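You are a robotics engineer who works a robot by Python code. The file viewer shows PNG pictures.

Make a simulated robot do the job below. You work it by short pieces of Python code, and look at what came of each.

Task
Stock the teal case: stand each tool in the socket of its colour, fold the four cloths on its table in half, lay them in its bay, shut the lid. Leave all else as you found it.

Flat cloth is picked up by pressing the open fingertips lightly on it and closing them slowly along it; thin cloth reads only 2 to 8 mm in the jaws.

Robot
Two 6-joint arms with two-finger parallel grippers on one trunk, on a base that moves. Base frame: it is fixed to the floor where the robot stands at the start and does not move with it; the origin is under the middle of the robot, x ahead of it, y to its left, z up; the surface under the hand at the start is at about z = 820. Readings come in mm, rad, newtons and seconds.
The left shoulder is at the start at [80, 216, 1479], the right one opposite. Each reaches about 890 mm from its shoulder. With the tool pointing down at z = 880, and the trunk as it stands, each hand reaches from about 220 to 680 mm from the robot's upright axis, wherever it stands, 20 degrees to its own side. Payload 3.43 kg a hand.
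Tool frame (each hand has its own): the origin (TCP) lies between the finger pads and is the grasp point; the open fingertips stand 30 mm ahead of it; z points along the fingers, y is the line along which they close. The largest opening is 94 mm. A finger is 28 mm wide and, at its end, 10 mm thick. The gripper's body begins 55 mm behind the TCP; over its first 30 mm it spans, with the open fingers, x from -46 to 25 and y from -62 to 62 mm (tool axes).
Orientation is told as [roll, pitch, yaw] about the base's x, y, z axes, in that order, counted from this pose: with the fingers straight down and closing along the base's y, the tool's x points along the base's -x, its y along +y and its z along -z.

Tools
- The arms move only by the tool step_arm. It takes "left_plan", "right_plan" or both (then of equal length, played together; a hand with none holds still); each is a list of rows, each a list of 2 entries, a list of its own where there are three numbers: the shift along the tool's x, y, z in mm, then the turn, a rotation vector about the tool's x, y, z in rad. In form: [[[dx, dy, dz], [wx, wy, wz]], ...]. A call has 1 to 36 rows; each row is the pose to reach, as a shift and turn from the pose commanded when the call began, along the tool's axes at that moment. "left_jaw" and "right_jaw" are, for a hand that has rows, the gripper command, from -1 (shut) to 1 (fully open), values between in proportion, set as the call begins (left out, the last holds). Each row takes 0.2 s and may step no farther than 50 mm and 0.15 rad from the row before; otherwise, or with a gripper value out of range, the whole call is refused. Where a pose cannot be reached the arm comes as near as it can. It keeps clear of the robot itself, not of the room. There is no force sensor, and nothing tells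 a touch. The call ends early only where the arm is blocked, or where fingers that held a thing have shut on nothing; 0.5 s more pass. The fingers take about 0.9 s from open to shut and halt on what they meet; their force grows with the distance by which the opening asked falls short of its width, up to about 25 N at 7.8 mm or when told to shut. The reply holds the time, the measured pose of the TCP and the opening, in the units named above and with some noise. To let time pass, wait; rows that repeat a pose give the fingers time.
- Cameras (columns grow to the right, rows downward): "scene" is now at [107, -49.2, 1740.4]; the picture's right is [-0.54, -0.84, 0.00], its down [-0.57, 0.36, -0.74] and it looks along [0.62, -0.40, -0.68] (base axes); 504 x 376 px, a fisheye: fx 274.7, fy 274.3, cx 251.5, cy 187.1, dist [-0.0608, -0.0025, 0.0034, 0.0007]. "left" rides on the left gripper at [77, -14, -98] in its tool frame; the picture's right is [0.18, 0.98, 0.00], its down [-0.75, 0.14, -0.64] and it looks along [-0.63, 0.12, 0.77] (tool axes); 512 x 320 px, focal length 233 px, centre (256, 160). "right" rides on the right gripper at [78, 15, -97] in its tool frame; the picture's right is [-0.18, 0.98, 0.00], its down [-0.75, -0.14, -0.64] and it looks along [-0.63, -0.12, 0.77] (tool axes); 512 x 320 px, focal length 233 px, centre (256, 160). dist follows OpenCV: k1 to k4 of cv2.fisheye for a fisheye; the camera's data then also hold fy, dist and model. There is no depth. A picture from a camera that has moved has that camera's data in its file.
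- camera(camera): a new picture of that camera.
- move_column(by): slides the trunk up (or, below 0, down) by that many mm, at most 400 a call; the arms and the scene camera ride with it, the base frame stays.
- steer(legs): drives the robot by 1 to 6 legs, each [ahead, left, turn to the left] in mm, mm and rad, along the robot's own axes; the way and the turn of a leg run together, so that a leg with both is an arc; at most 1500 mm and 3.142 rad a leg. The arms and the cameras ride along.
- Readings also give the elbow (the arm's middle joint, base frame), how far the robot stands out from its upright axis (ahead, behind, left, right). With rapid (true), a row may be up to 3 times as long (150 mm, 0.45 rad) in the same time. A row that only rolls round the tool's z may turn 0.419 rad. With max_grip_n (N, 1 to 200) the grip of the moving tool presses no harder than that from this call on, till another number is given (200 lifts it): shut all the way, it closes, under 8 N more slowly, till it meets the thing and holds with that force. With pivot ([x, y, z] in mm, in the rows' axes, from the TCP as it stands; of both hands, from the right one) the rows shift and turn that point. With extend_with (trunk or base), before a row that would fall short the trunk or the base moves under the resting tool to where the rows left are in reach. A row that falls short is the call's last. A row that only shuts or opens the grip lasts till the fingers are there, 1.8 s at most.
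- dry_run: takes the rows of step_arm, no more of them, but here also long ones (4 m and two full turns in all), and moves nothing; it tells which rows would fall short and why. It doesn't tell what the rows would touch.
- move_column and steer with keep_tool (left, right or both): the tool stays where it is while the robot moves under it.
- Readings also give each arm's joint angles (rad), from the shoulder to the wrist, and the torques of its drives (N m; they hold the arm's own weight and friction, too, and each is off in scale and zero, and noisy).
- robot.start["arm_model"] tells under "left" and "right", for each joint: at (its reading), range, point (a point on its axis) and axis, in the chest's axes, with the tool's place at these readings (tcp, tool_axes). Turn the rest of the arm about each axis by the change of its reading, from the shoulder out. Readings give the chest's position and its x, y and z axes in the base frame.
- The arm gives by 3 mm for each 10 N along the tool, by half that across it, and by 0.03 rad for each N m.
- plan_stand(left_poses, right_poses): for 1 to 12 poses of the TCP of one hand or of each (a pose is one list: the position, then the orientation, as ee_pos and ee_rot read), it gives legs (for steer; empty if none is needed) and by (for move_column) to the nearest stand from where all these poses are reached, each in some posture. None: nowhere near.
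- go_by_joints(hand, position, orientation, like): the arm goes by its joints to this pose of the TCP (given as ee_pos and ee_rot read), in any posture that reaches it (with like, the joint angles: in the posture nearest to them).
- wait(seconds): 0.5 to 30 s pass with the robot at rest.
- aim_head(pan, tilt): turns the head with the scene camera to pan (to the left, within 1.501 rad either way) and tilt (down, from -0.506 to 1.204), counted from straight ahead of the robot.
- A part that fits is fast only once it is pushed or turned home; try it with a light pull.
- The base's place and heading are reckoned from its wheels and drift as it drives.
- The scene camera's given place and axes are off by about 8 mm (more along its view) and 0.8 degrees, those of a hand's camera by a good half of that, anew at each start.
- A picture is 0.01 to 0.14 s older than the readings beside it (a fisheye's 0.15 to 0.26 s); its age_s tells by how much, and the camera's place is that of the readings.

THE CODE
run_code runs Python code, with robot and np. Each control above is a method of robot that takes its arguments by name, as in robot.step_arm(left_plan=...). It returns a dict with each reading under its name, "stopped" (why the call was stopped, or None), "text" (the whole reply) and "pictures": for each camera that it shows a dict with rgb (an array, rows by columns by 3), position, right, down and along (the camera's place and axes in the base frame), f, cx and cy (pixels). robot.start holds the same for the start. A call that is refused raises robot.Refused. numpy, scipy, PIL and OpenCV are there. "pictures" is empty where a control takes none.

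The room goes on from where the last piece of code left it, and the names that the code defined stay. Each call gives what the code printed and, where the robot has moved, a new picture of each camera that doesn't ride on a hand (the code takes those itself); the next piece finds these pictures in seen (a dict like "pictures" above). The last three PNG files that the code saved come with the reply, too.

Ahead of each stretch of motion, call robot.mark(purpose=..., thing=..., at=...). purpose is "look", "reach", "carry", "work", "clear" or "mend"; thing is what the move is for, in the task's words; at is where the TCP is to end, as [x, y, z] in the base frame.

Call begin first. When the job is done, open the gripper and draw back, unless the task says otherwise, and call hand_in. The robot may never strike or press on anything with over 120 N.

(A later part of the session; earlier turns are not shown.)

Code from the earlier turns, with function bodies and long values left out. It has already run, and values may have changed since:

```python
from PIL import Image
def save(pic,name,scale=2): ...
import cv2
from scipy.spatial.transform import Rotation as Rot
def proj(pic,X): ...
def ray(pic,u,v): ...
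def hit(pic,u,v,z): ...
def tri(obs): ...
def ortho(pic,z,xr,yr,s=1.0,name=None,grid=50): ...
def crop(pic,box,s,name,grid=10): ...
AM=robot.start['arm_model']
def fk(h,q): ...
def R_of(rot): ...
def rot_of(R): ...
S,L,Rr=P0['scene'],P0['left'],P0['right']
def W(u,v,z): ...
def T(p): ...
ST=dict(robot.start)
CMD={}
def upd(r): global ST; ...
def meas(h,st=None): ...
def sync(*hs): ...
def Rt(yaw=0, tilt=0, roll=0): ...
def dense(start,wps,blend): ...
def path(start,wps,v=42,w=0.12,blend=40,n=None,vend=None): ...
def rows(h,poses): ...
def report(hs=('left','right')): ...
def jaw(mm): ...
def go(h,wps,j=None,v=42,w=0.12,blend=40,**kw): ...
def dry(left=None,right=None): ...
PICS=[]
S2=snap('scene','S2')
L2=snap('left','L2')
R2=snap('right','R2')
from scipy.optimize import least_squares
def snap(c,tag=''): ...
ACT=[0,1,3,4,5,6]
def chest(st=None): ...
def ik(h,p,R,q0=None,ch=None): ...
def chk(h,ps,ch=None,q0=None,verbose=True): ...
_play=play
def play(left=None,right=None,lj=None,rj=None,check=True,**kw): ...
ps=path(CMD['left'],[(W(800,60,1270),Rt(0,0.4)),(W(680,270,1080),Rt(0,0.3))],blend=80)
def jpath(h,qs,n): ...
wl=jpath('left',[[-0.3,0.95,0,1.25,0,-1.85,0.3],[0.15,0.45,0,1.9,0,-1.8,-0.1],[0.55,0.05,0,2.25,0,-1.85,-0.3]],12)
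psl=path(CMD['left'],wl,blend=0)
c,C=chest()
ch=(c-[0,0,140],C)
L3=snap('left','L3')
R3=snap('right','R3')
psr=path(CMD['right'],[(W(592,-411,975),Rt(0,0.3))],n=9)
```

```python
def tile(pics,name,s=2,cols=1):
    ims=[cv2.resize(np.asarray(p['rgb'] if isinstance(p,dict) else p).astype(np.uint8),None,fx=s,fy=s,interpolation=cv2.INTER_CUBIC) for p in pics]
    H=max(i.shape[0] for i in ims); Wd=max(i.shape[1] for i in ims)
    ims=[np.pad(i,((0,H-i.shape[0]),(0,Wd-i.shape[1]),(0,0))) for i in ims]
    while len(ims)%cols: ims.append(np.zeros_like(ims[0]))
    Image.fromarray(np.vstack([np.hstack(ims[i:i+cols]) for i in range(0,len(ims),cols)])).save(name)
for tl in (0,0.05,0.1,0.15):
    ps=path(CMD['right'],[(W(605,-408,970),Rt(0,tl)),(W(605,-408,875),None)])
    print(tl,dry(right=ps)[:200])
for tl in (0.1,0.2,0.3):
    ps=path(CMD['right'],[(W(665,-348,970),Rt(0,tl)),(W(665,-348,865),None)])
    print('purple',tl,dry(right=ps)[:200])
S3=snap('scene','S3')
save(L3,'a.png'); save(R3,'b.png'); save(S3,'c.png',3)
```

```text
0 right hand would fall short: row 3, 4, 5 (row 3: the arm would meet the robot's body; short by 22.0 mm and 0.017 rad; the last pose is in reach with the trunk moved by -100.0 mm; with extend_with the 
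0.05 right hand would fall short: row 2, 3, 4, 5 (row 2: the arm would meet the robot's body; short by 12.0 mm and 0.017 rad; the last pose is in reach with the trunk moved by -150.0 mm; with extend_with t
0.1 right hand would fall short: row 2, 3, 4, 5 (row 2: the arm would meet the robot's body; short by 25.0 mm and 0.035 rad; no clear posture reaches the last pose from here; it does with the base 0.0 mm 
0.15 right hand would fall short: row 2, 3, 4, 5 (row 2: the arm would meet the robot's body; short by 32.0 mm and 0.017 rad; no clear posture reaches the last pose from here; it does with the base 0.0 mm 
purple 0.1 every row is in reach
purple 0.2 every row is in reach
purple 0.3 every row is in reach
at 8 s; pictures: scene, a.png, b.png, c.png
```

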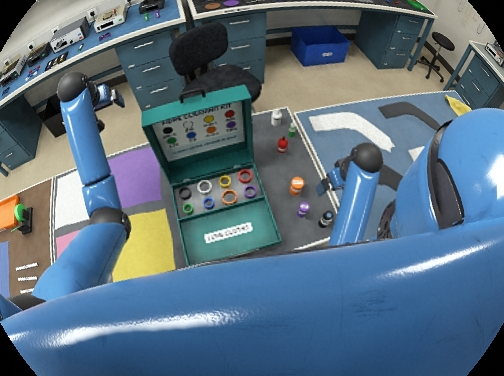

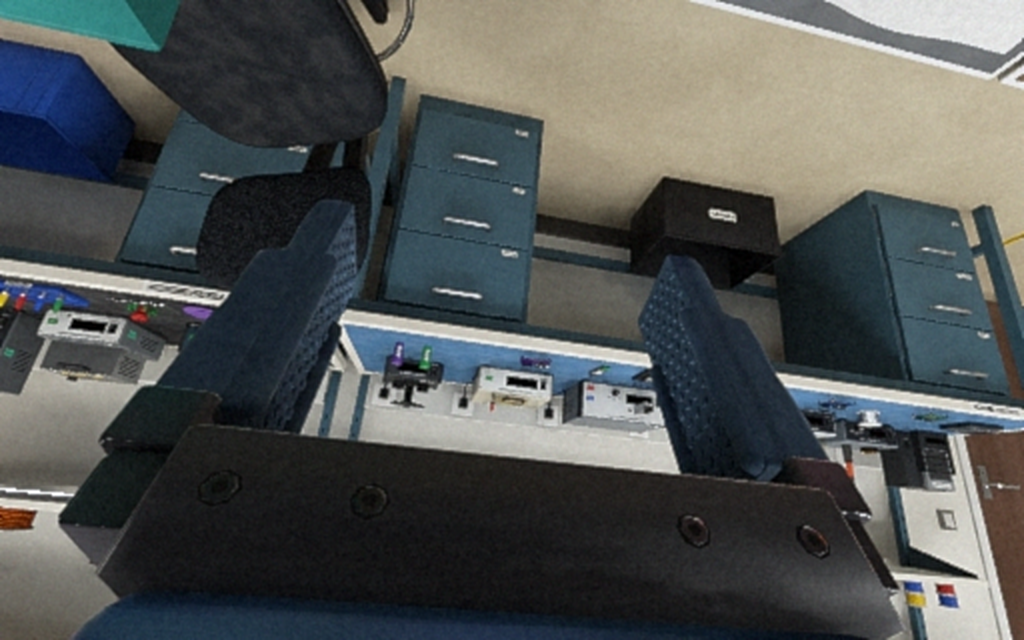

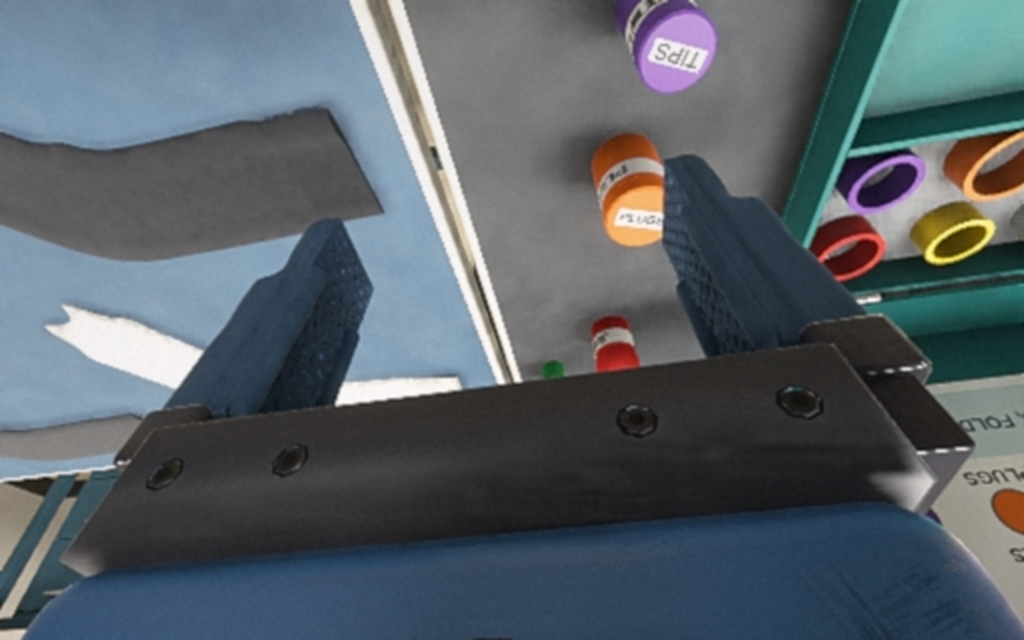

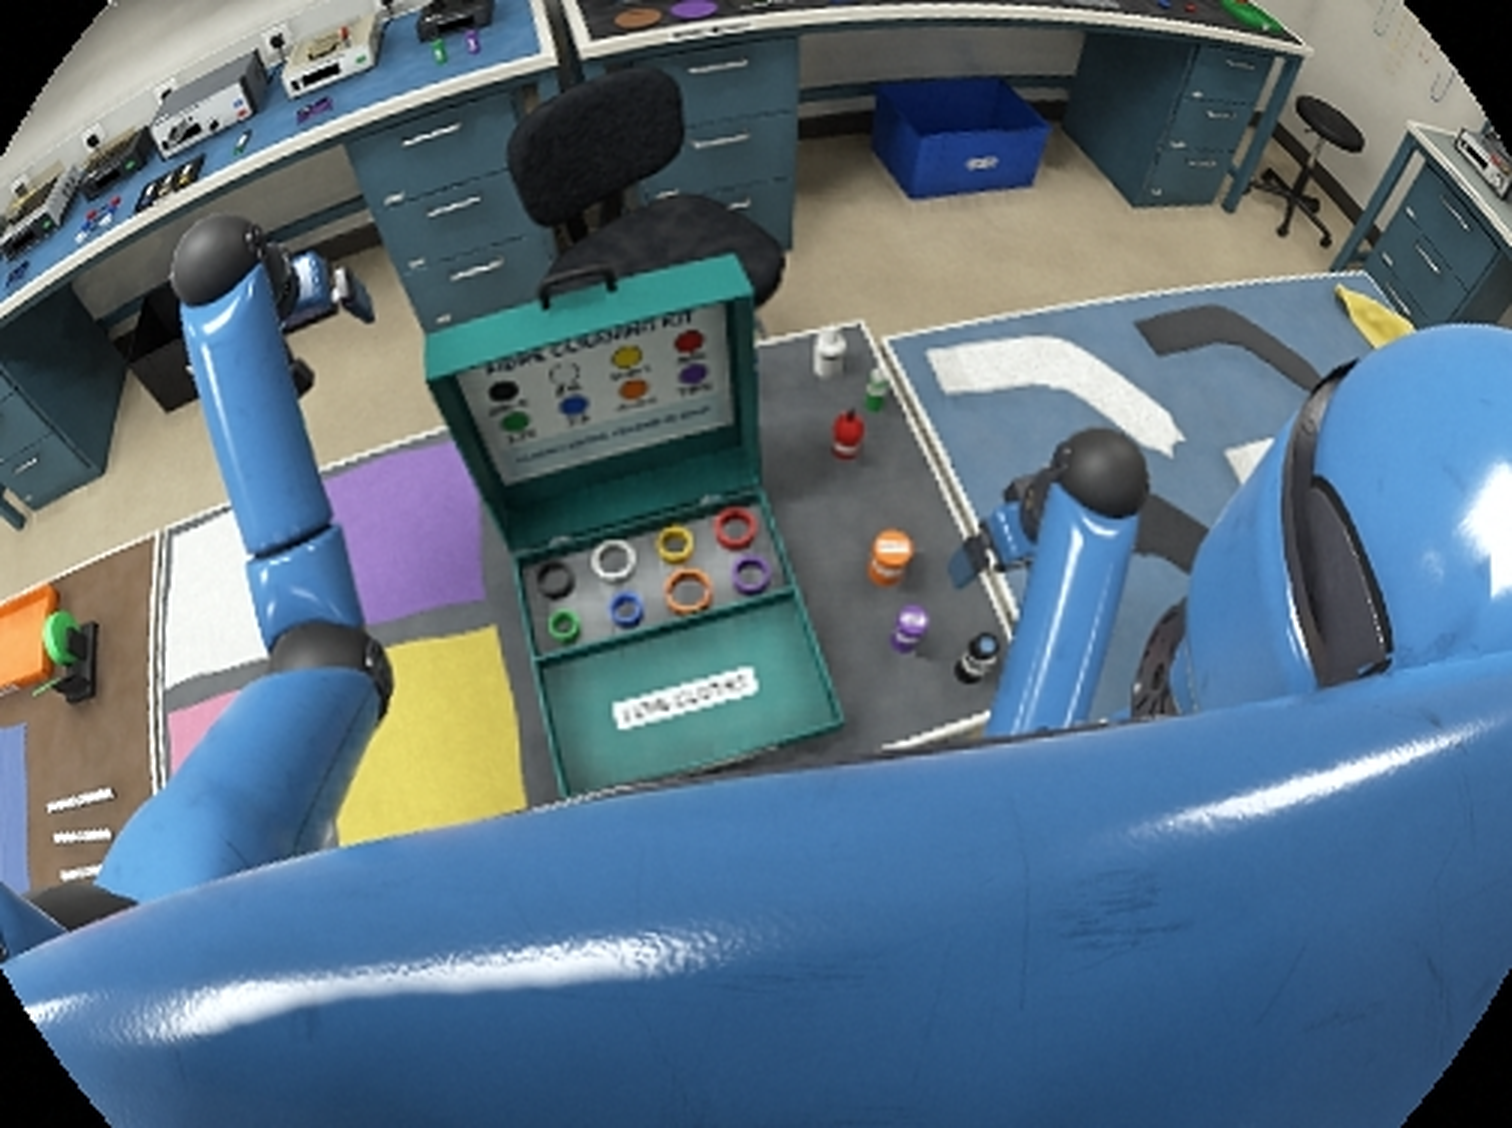

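```python
psr=path(CMD['right'],[(W(800,-375,1010),Rt(0,0.3))],n=9)
robot.mark(purpose="reach",thing="red tool",at=[float(x) for x in W(800,-375,1010)])
play(left=psl[9:],right=psr)
L4=snap('left','L4'); R4=snap('right','R4'); S4=snap('scene','S4')
robot.mark(purpose="reach",thing="red tool",at=[float(x) for x in W(915,-368,965)])
go('right',[(W(915,-368,965),Rt(0,0.4))])
R5=snap('right','R5'); S5=snap('scene','S5')
save(L4,'a.png'); tile([R4,R5],'b.png'); save(S5,'c.png',3)
```

```text
left uvz [ 739.4  370.3 1119.1] err [0.4 0.4 0.4] rerr [0.002 0.    0.002] open 94.0 q [0.553, 0.051, 0.0, 2.253, 0.0, -1.852, -0.302] elb [ 442.5  184.3 1119. ]
right uvz [ 801.  -375.  1009.8] err [ 1.  -0.  -0.2] rerr [ 0.001  0.002 -0.001] open 94.0 q [0.29, 0.03, 0.0, 1.936, 0.082, -1.677, -0.26] elb [ 445.3 -289.6 1118. ]
t 10.7 stopped None chest [ 317.8  -61.4 1479. ]
right uvz [ 915.3 -367.6  965.2] err [0.3 0.4 0.2] rerr [ 0.001  0.004 -0.003] open 94.0 q [0.213, 0.255, 0.0, 1.485, 0.08, -1.353, -0.206] elb [ 523.6 -302.1 1138. ]
t 11.9 stopped None chest [ 317.7  -61.2 1479. ]
at 12 s; pictures: scene, a.png, b.png, c.png
```

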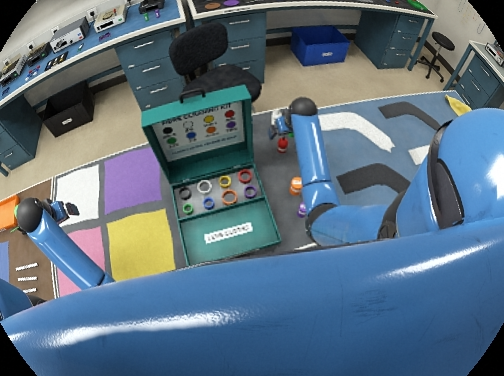

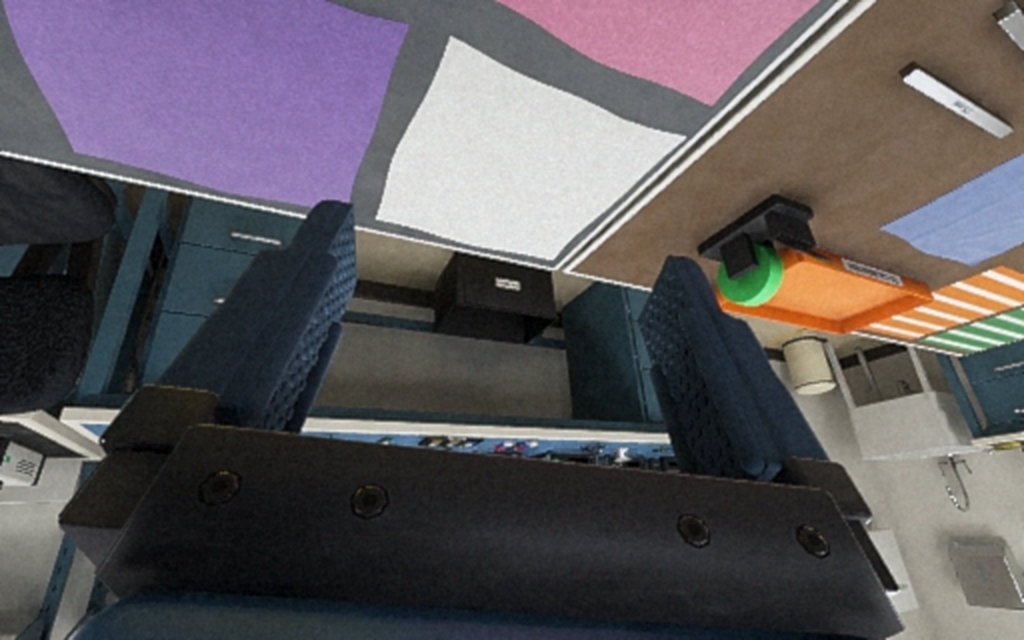

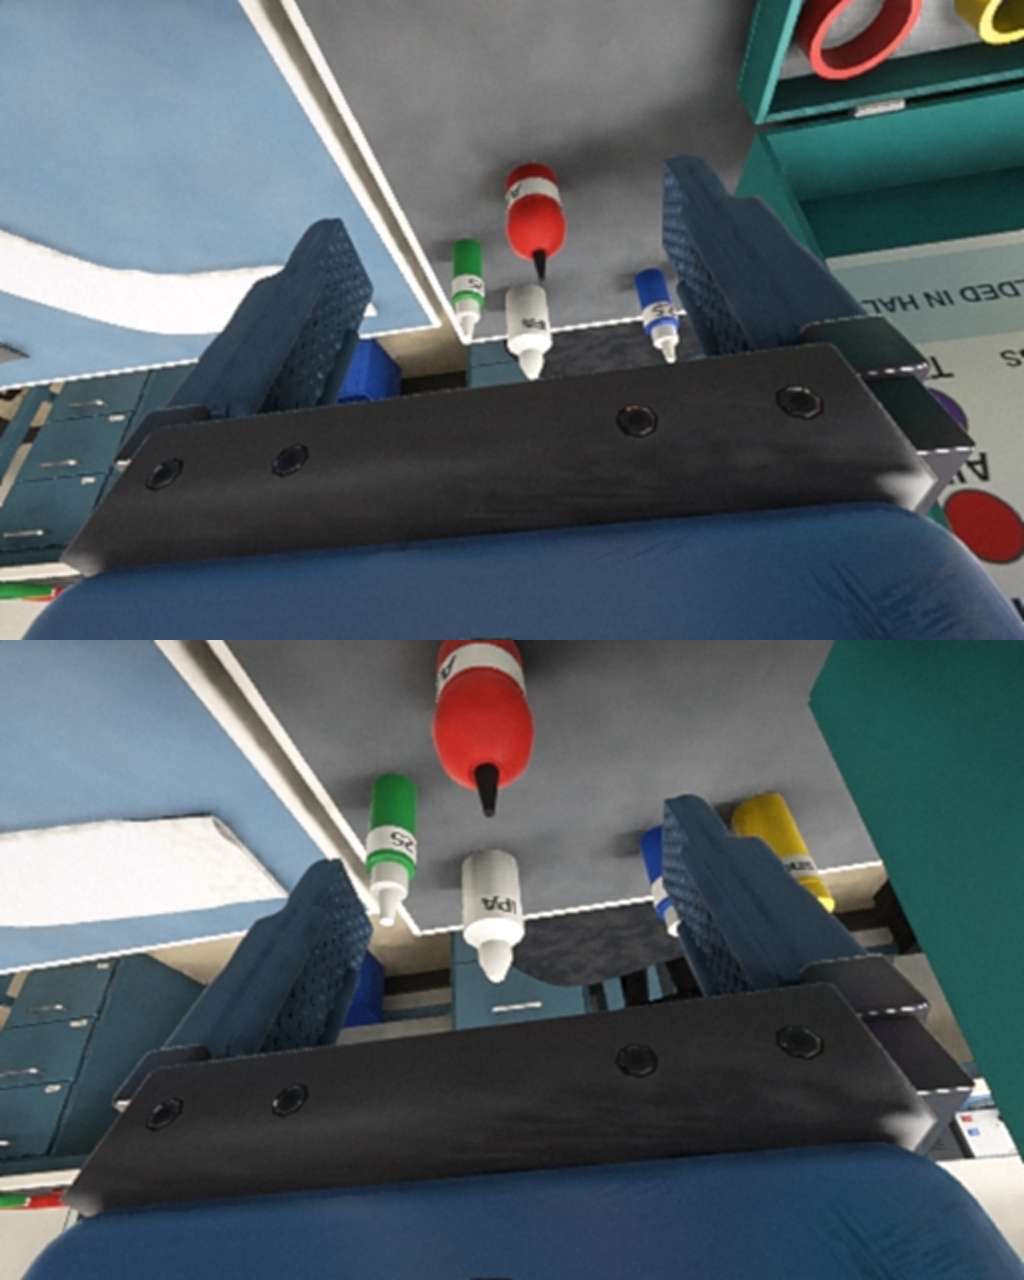

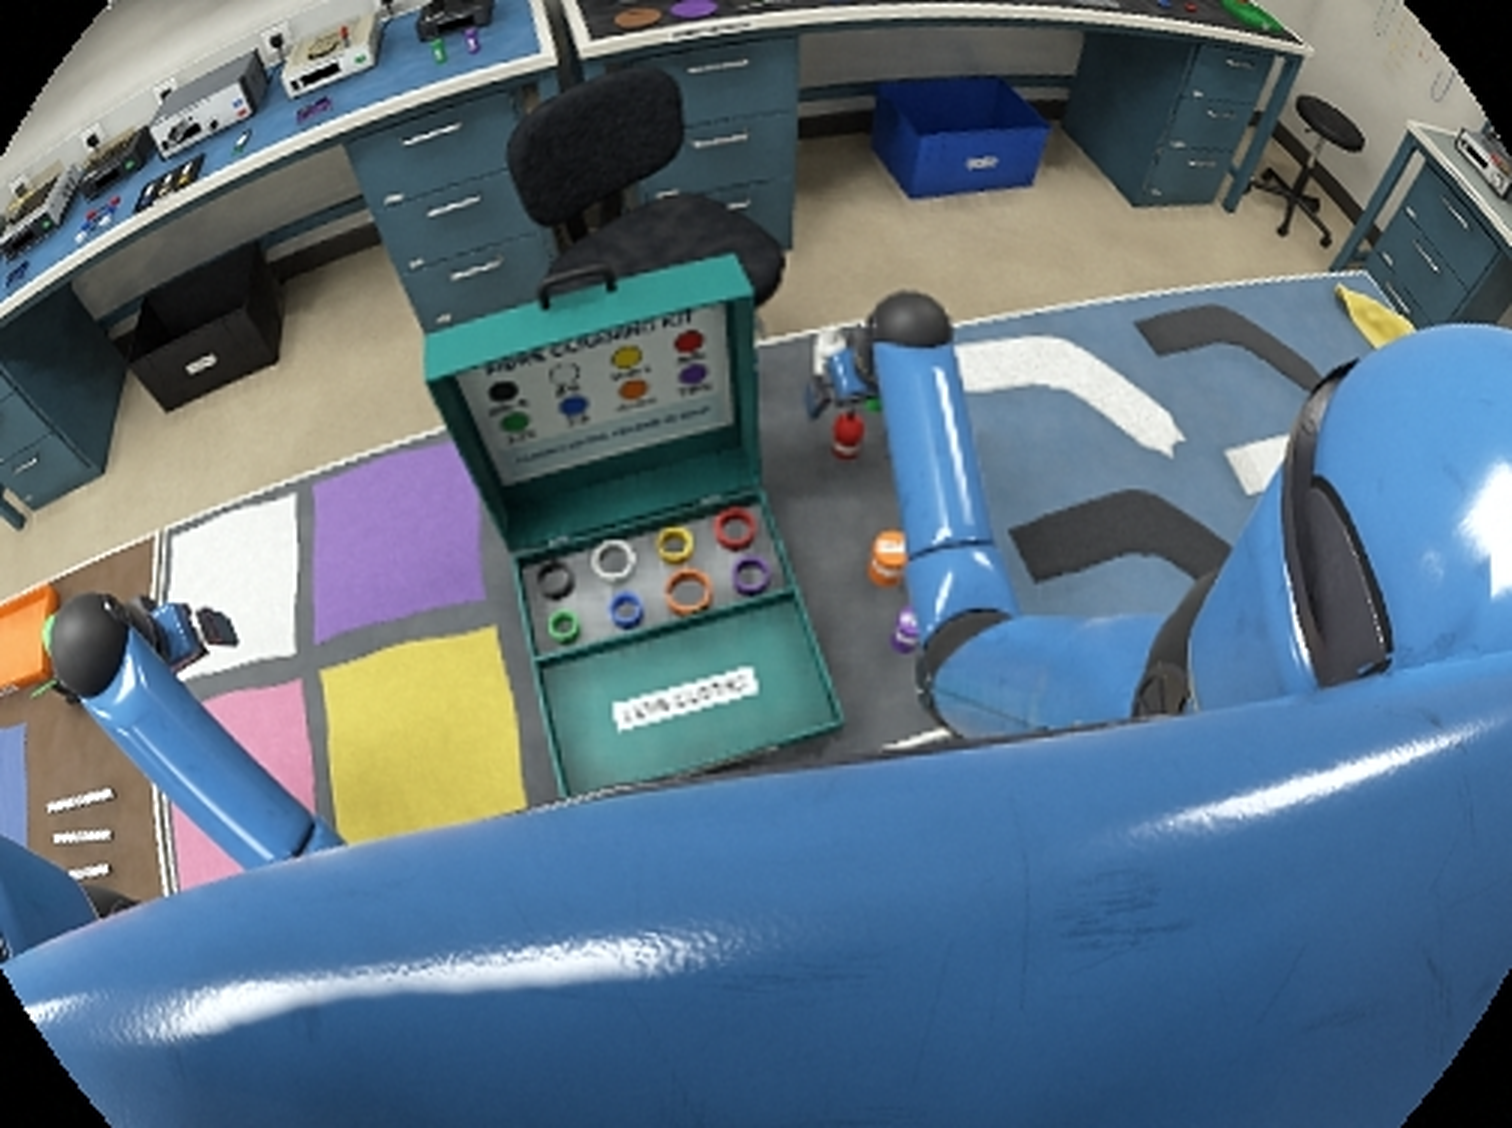

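```python
crop(R4,(200,0,512,200),5,'a.png')
crop(R5,(160,0,460,200),5,'b.png')
crop(R3,(250,0,512,200),6,'c.png')
```

```text
at 12 s; pictures: a.png, b.png, c.png
```

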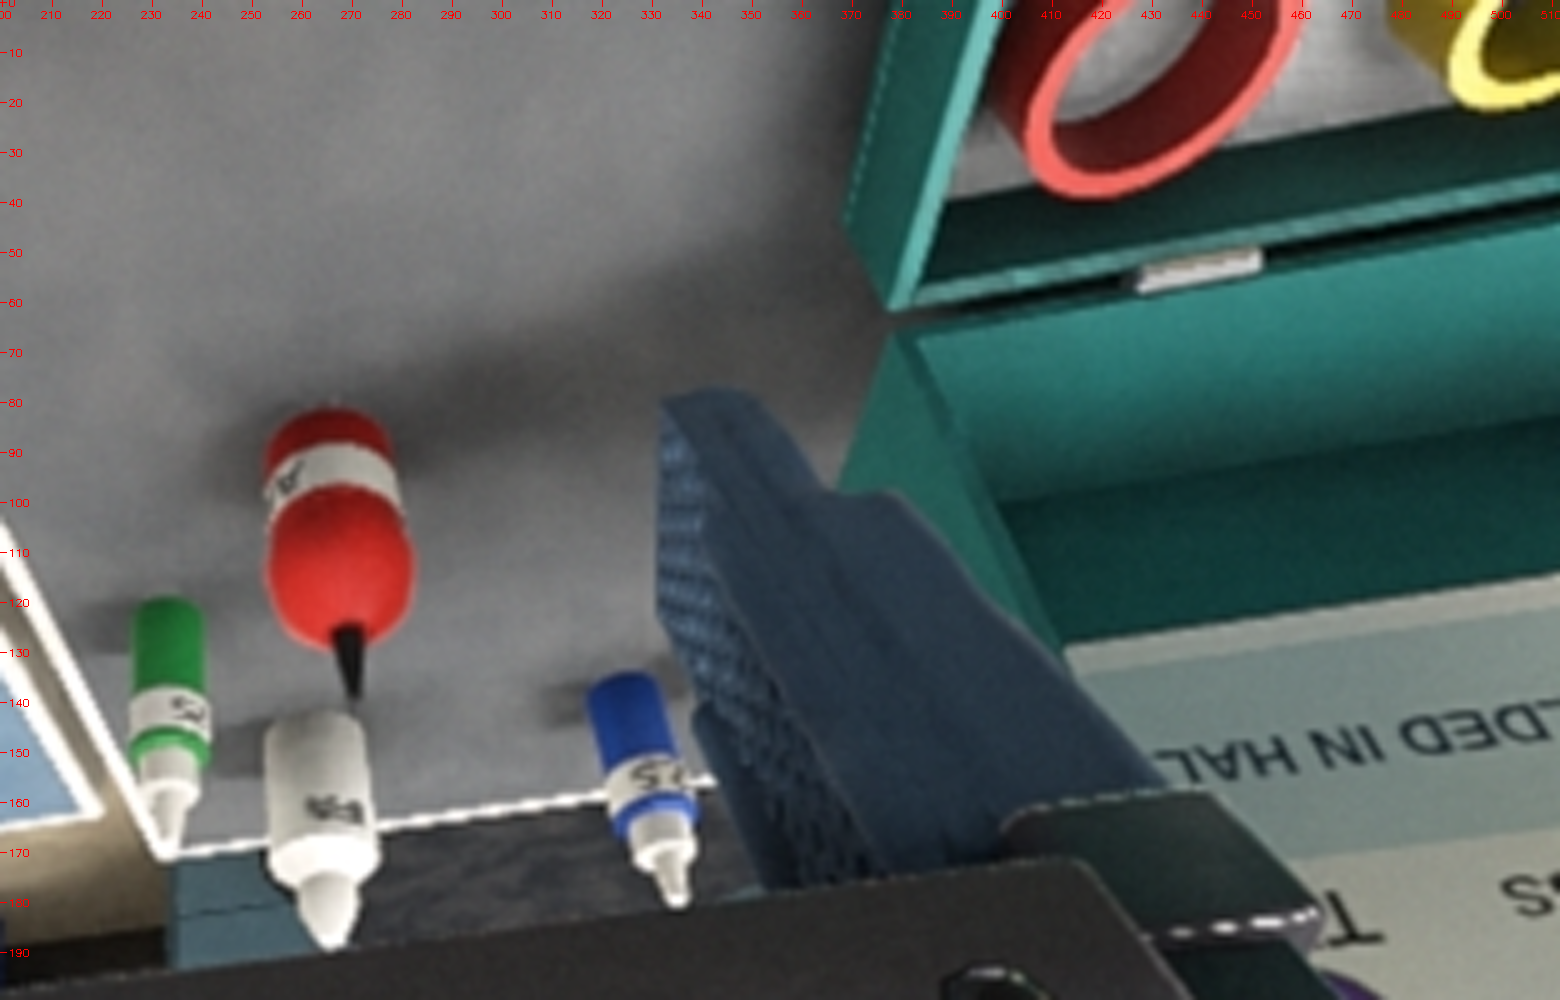

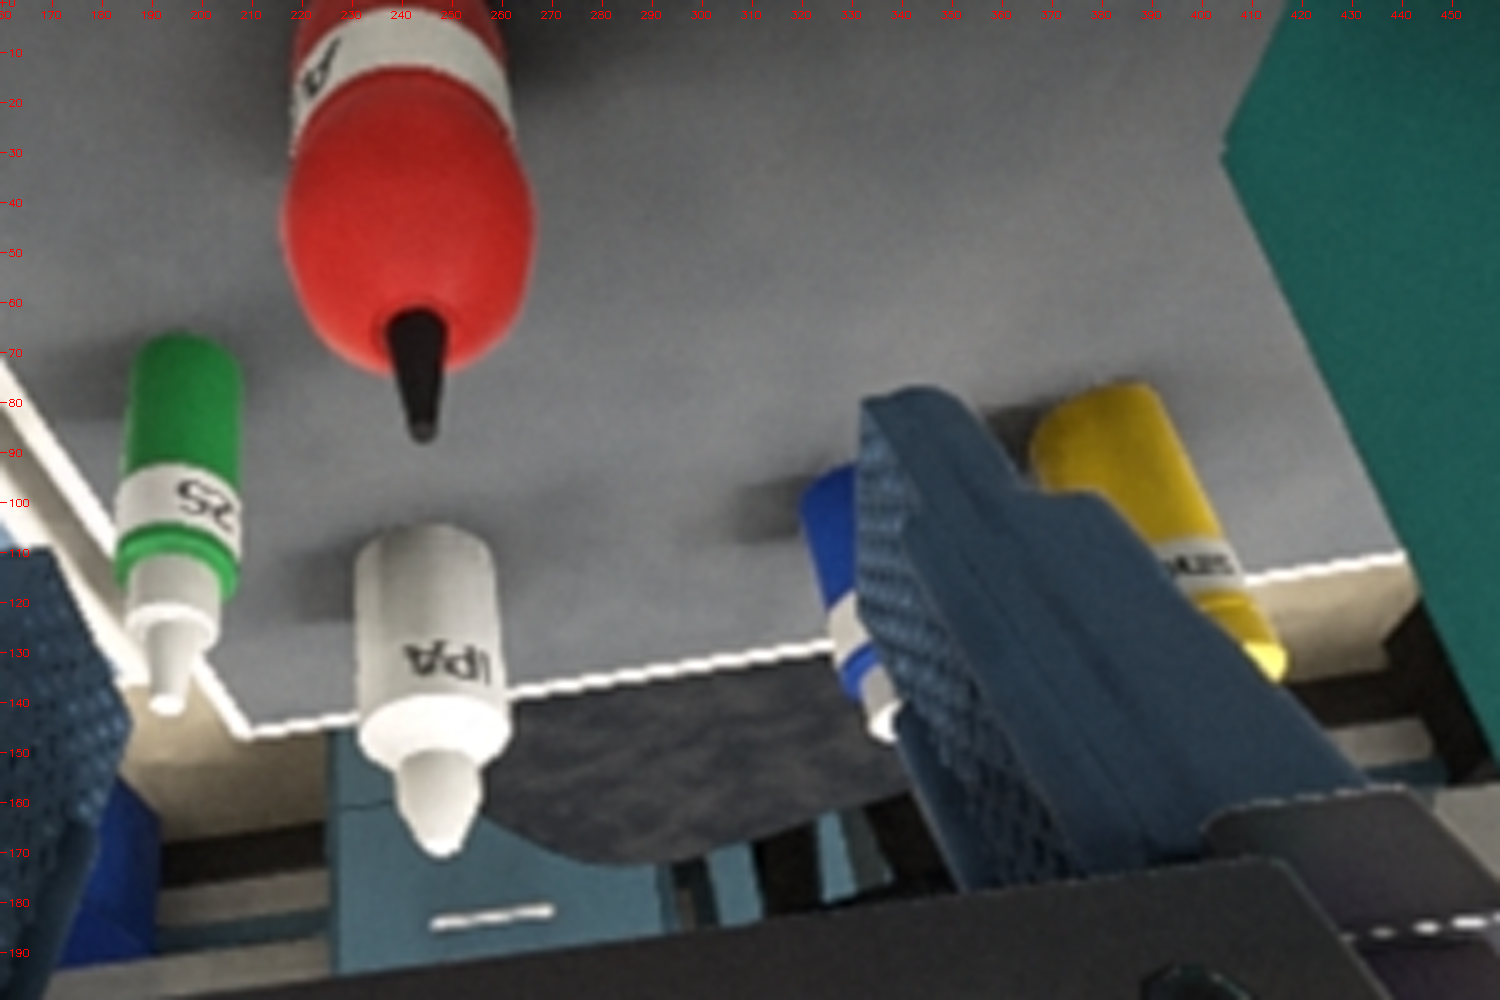

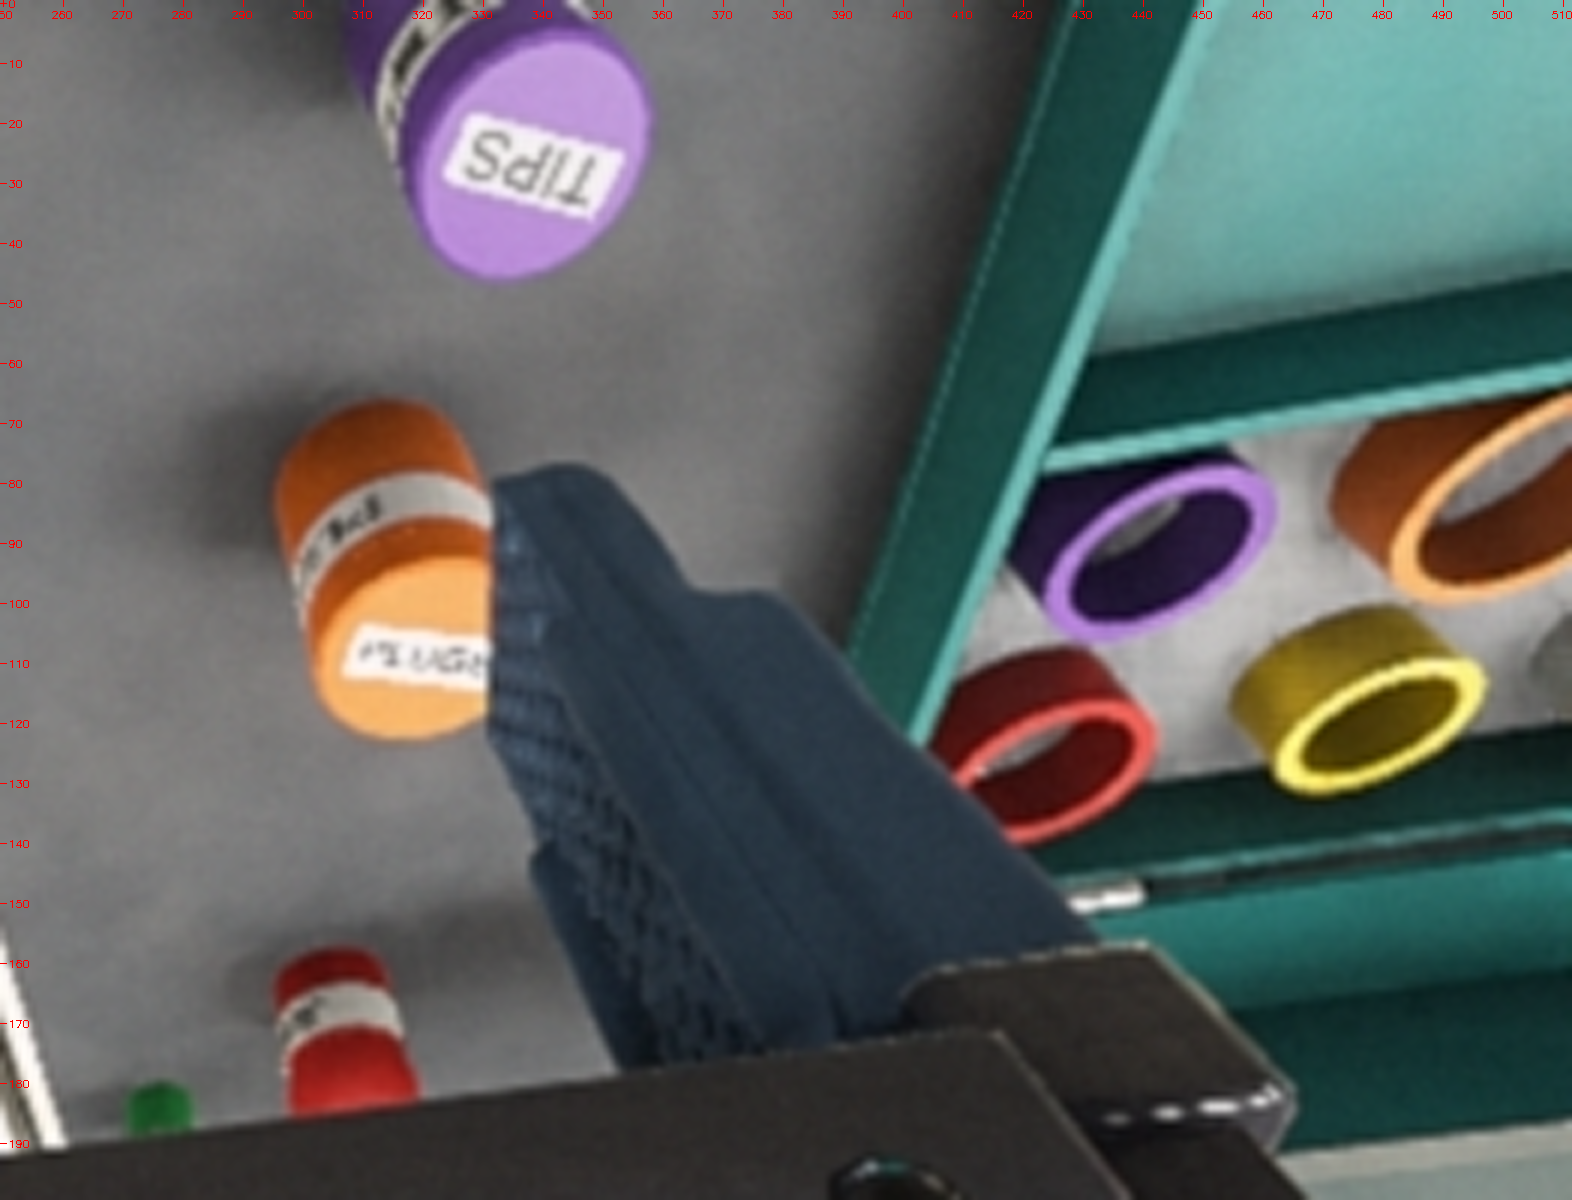

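```python
crop(R2,(190,0,512,200),5,'a.png')
crop(S5,(135,80,335,270),7,'b.png')
crop(R4,(20,90,260,300),6,'c.png')
```

```text
at 12 s; pictures: a.png, b.png, c.png
```

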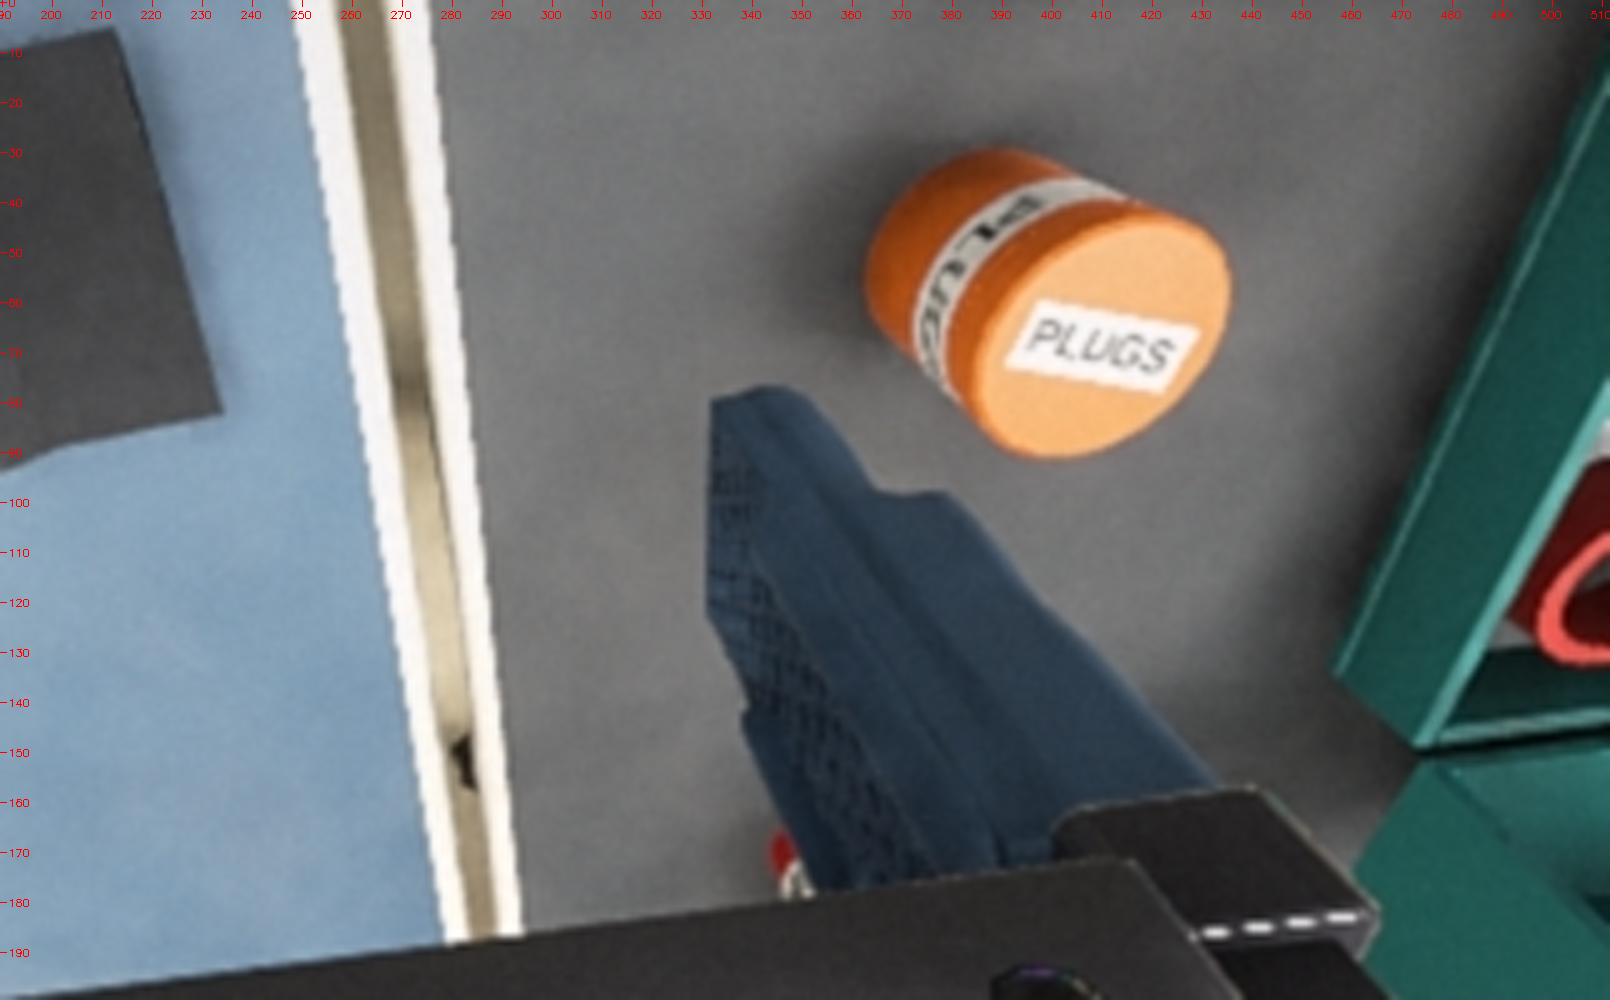

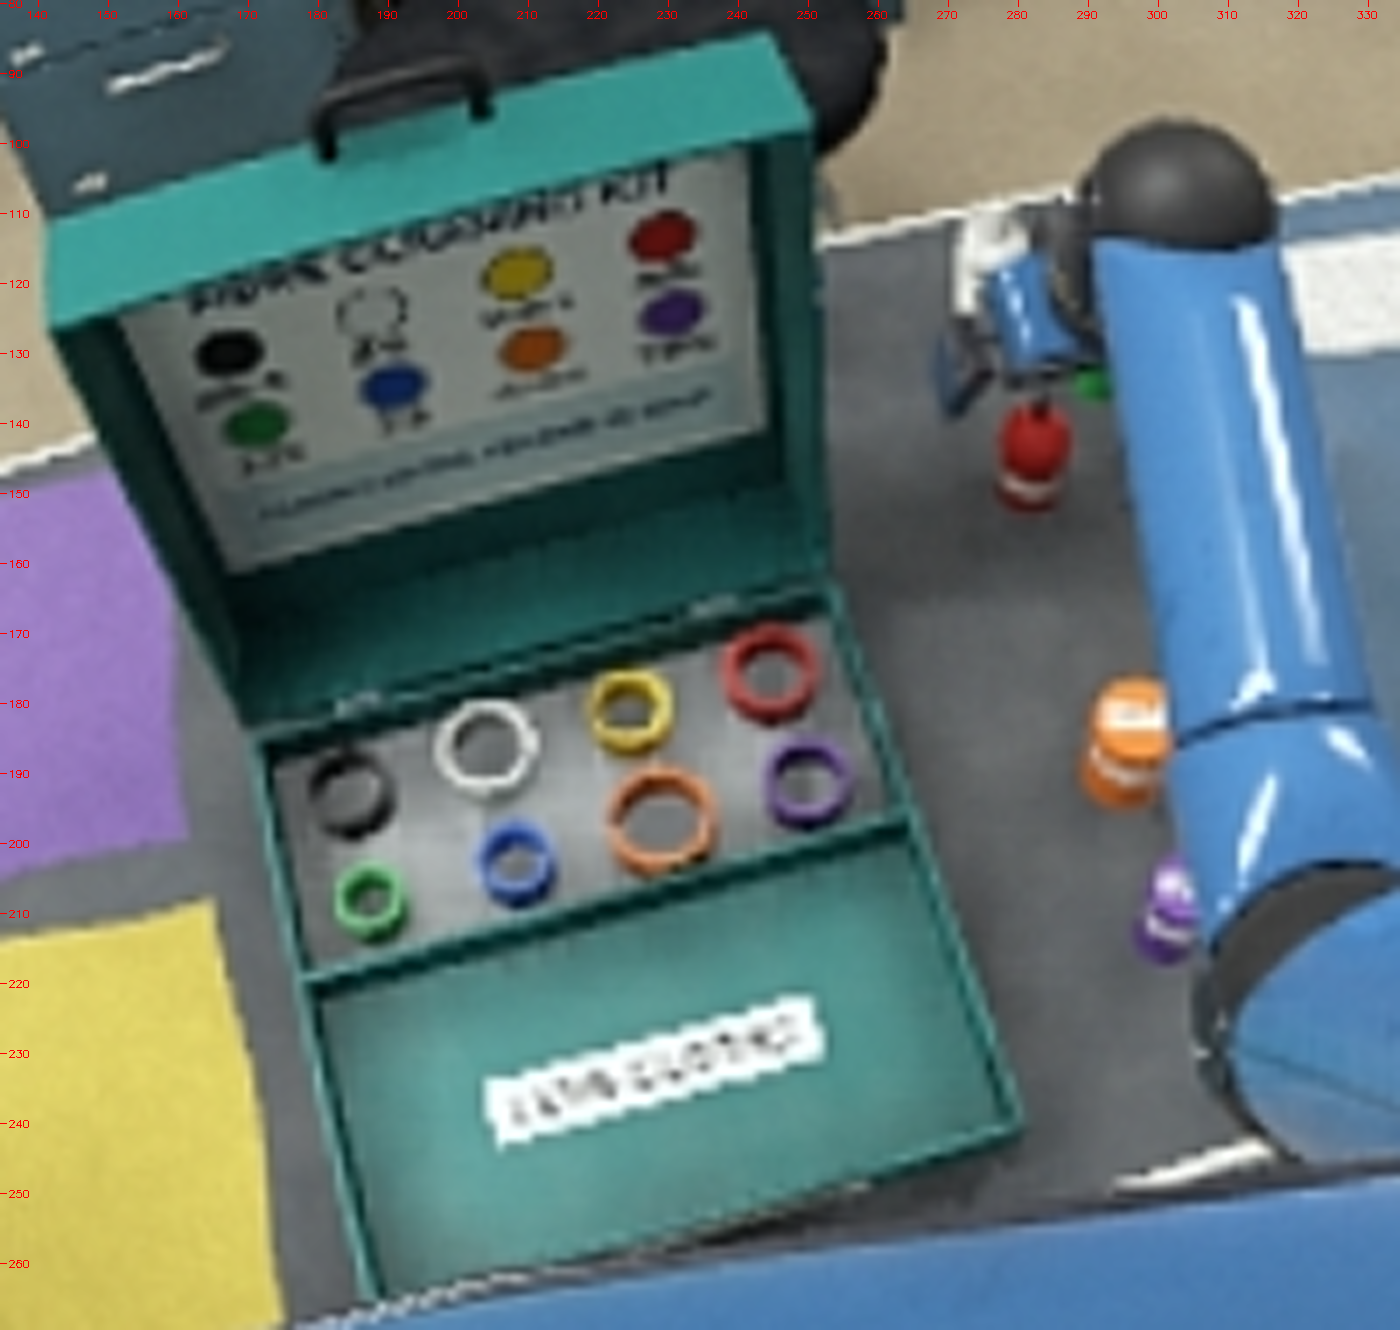

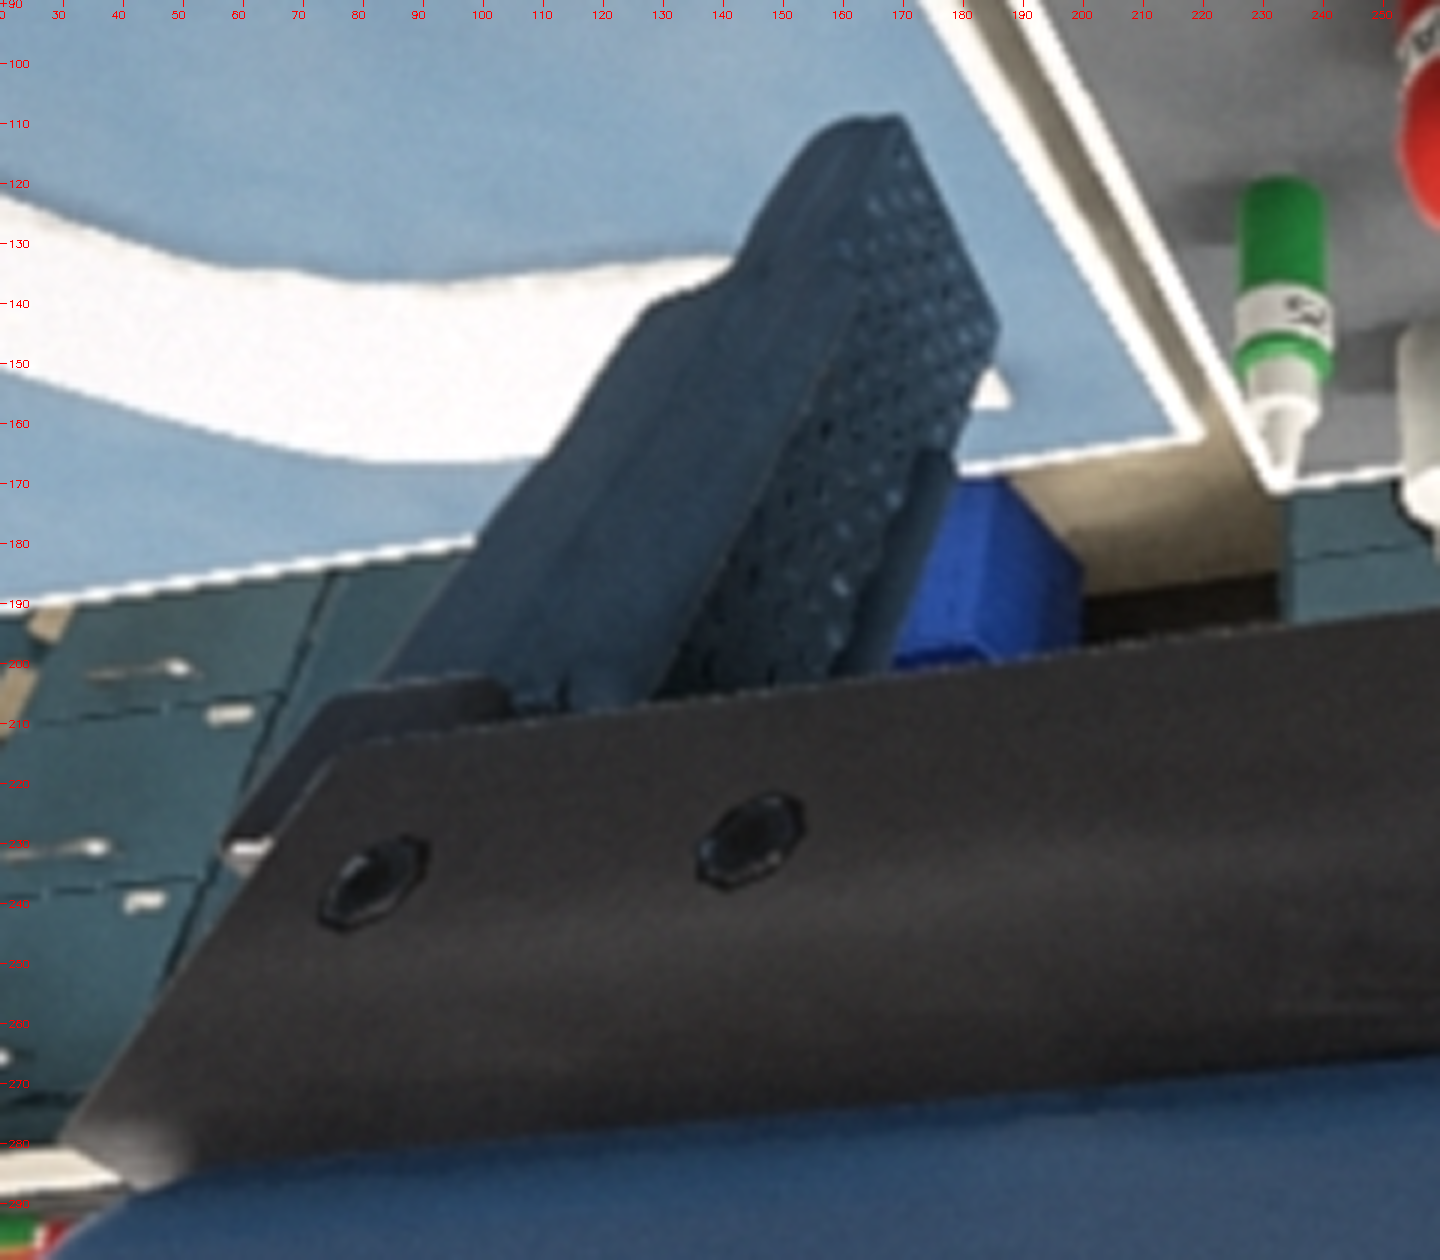

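```python
def mount(p):
    h=p['cam']; t,R=meas(h,p['st'])
    return R.T@(p['position']-t), R.T@np.stack([p['right'],p['down'],p['along']],1)
for p in (R2,R3,R4,R5): print(mount(p)[0],mount(p)[1].T.ravel())
MNT={'right':(np.mean([mount(p)[0] for p in (R2,R3,R4,R5)],0),Rot.from_matrix([mount(p)[1] for p in (R2,R3,R4,R5)]).mean().as_matrix()),
     'left':(np.mean([mount(p)[0] for p in (L2,L3,L4)],0),Rot.from_matrix([mount(p)[1] for p in (L2,L3,L4)]).mean().as_matrix())}
COR={'right':np.zeros(6),'left':np.zeros(6),'scene':np.zeros(6)}
def cal(p,c=None):
    c=COR[p['cam']] if c is None else c
    A=np.stack([p['right'],p['down'],p['along']],1); q=dict(p)
    q['position']=p['position']+A@c[:3]; A=A@Rot.from_rotvec(c[3:]).as_matrix()
    q['right'],q['down'],q['along']=A.T
    return q
def toolcam(h):
    t,A=MNT[h]; return dict(cam=h,position=t,right=A[:,0],down=A[:,1],along=A[:,2],f=233.,cx=256.,cy=160.)
tc=toolcam('right')
for X,uv in [((14,47,30),(331.5,79.5)),((-14,47,30),(330.9,121.9)),((14,-47,30),(169.8,108.5)),((-14,-47,30),(186.2,144.5))]:
    print(X,proj(tc,np.array(X,float)),uv)
OBS={
 'cBRt':[(R4,377.5,61.5),(R2,473.1,149.1),(S5,253.8,163.5)],
 'cBRb':[(R4,368.1,43.9),(R2,456.1,133.9)],
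 'hinge':[(R4,451.9,51.5),(R3,440,148.3)],
 'redtip':[(R4,270.1,138.3),(R5,244.1,86.1),(S3,283.2,136.8)],
 'greentip':[(R4,232.5,169),(R5,192.9,140.9)],
 'whitetip':[(R4,265.7,188.9),(R5,247.7,169.1)],
 'tblBR':[(R4,232.1,171.5),(R5,207.5,147.1),(S3,287.3,106)],
 'nbr':[(R4,220,162.5),(S3,293.8,112.3)],
 'dc1':[(R2,212.3,5.1),(R3,164,53.5),(S5,344.2,193.2)],
 'dc2':[(R2,234.3,81.9),(R3,191,105.5),(S5,336.2,175.8)],
 'pl1':[(R2,397.5,59.1),(R3,309.5,103.7)],
 'pl2':[(R2,390.3,72.7),(R3,306.3,112.2)],
 'tips':[(R3,338.2,27.2),(S3,303.7,205.7)],
 'otop':[(R2,409.8,68.8),(S3,297,181.7)],
 's_purple':[(R3,443,91.2),(S5,249.8,191)],
 's_yellow':[(R3,479.5,120.7),(S5,224.5,180.5)],
 's_red':[(R3,424.5,128.2),(S5,244.5,175),(R4,433,13)],
}
def gripres(h,c,g,G):
    tc=cal(toolcam(h),c); r=[]
    a,zt,yo,sx,sz,s1,s2=g
    pts=[(a,yo,zt),(-a,yo,zt),(a,-yo,zt),(-a,-yo,zt),(sx,-s2,sz),(sx,-s1,sz),(sx,s1,sz),(sx,s2,sz)]
    return (proj(tc,np.array(pts))-np.array(G)).ravel()
GR=[(331.5,79.5),(330.9,121.9),(169.8,108.5),(186.2,144.5),(81.8,236.8),(144.5,229.5),(318,210),(399,200.5)]
g0=np.array([14,30,47,25,-62,24,45.]); gs=np.array([1.5,1,0.5,1.5,20,20,20])
def BA(OBS,verbose=True):
    names=list(OBS); X0=np.array([tri(OBS[n])[0] for n in names])
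    def f(x):
        c={'right':x[:6],'scene':x[6:12],'left':np.zeros(6)}; g=x[12:19]; X=x[19:].reshape(-1,3)
        r=[c['right'][:3]/2.5,c['right'][3:]/0.005,c['scene'][:3]/5,c['scene'][3:]/0.009,(g-g0)/gs,gripres('right',c['right'],g,GR)/0.7]
        for n,P in zip(names,X):
            for p,u,v in OBS[n]: r.append((proj(cal(p,c[p['cam']]),P)-[u,v])/(0.7 if p['cam']!='scene' else 0.5))
        return np.concatenate(r)
    s=least_squares(f,np.concatenate([np.zeros(12),g0,X0.ravel()]),loss='soft_l1',x_scale='jac')
    x=s.x; COR['right']=x[:6]; COR['scene']=x[6:12]; sd=np.sqrt(np.diag(np.linalg.inv(s.jac.T@s.jac)))
    print('right',x[:6],sd[:6]); print('scene',x[6:12]); print('g',x[12:19],gripres('right',x[:6],x[12:19],GR))
    PT=dict(zip(names,x[19:].reshape(-1,3)))
    for n in names: print(n,T(PT[n]),[np.round(proj(cal(p),PT[n])-[u,v],1).tolist() for p,u,v in OBS[n]])
    return PT
PT=BA(OBS)
```

```text
[ 78.618  15.195 -96.9  ] [-0.186  0.983 -0.001 -0.753 -0.143 -0.642 -0.631 -0.119  0.767]
[ 78.585  14.987 -96.798] [-0.184  0.983 -0.001 -0.753 -0.142 -0.642 -0.631 -0.118  0.767]
[ 78.789  15.096 -96.904] [-0.185  0.983 -0.    -0.753 -0.142 -0.643 -0.632 -0.119  0.766]
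[ 78.544  14.811 -97.221] [-0.184  0.983 -0.001 -0.754 -0.142 -0.641 -0.631 -0.117  0.767]
(14, 47, 30) [331.061  95.212] (331.5, 79.5)
(-14, 47, 30) [330.271 135.076] (330.9, 121.9)
(14, -47, 30) [177.347 121.574] (169.8, 108.5)
(-14, -47, 30) [193.261 155.869] (186.2, 144.5)
right [ 2.148  6.889  6.112 -0.003  0.    -0.001] [0.445 0.921 1.698 0.004 0.003 0.002]
scene [ 6.212  1.172  0.114 -0.007  0.004  0.012]
g [ 13.589  29.827  47.415  24.166 -63.203  21.465  39.065] [ 0.145  0.139 -0.195 -0.01  -0.026 -0.053  0.49   0.007 -0.034 -0.036 -0.02   0.112 -0.046 -0.174 -0.011  0.084]
cBRt [ 884.  -244.1  860.8] [[0.3, -0.0], [-0.2, -0.2], [0.2, -1.3]]
cBRb [ 882.8 -244.7  828.5] [[0.0, -0.1], [-0.0, 0.1]]
hinge [ 886.6 -169.5  863.3] [[-0.1, -0.0], [0.1, 0.0]]
redtip [ 937.6 -373.2  901.3] [[0.0, 0.2], [0.0, -0.3], [0.1, -1.1]]
greentip [ 995.2 -437.3  902. ] [[0.0, -0.1], [-0.0, 0.1]]
whitetip [1072.7 -398.6  903.3] [[-0.1, -0.3], [0.0, 0.2]]
tblBR [1139.4 -477.8  819. ] [[-0.3, 0.1], [0.0, 0.0], [-0.3, 0.2]]
nbr [1097.3 -491.9  818.9] [[-0.2, 0.1], [-0.2, 0.1]]
dc1 [ 680.5 -530.8  823.5] [[0.7, 0.3], [-0.7, -0.1], [0.2, 0.4]]
dc2 [ 758.9 -529.2  822.2] [[-0.5, -0.3], [0.2, 0.5], [-0.7, 0.1]]
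pl1 [ 743.  -372.2  882. ] [[0.0, 0.0], [-0.0, -0.0]]
pl2 [ 754.5 -376.1  881.9] [[0.1, 0.1], [-0.1, -0.1]]
tips [ 666.8 -346.2  880.2] [[-0.0, 0.1], [0.0, 0.2]]
otop [ 755.6 -357.3  878.4] [[0.0, 0.2], [0.1, 0.4]]
s_purple [ 785.9 -197.7  848.6] [[0.0, -0.1], [0.0, -0.2]]
s_yellow [ 850.2 -124.6  850.9] [[0.0, -0.1], [0.0, -0.1]]
s_red [ 848.5 -198.6  850.3] [[0.4, -0.5], [0.3, 0.2], [-0.1, 0.4]]
at 12 s; pictures: none, as the robot has not moved
```

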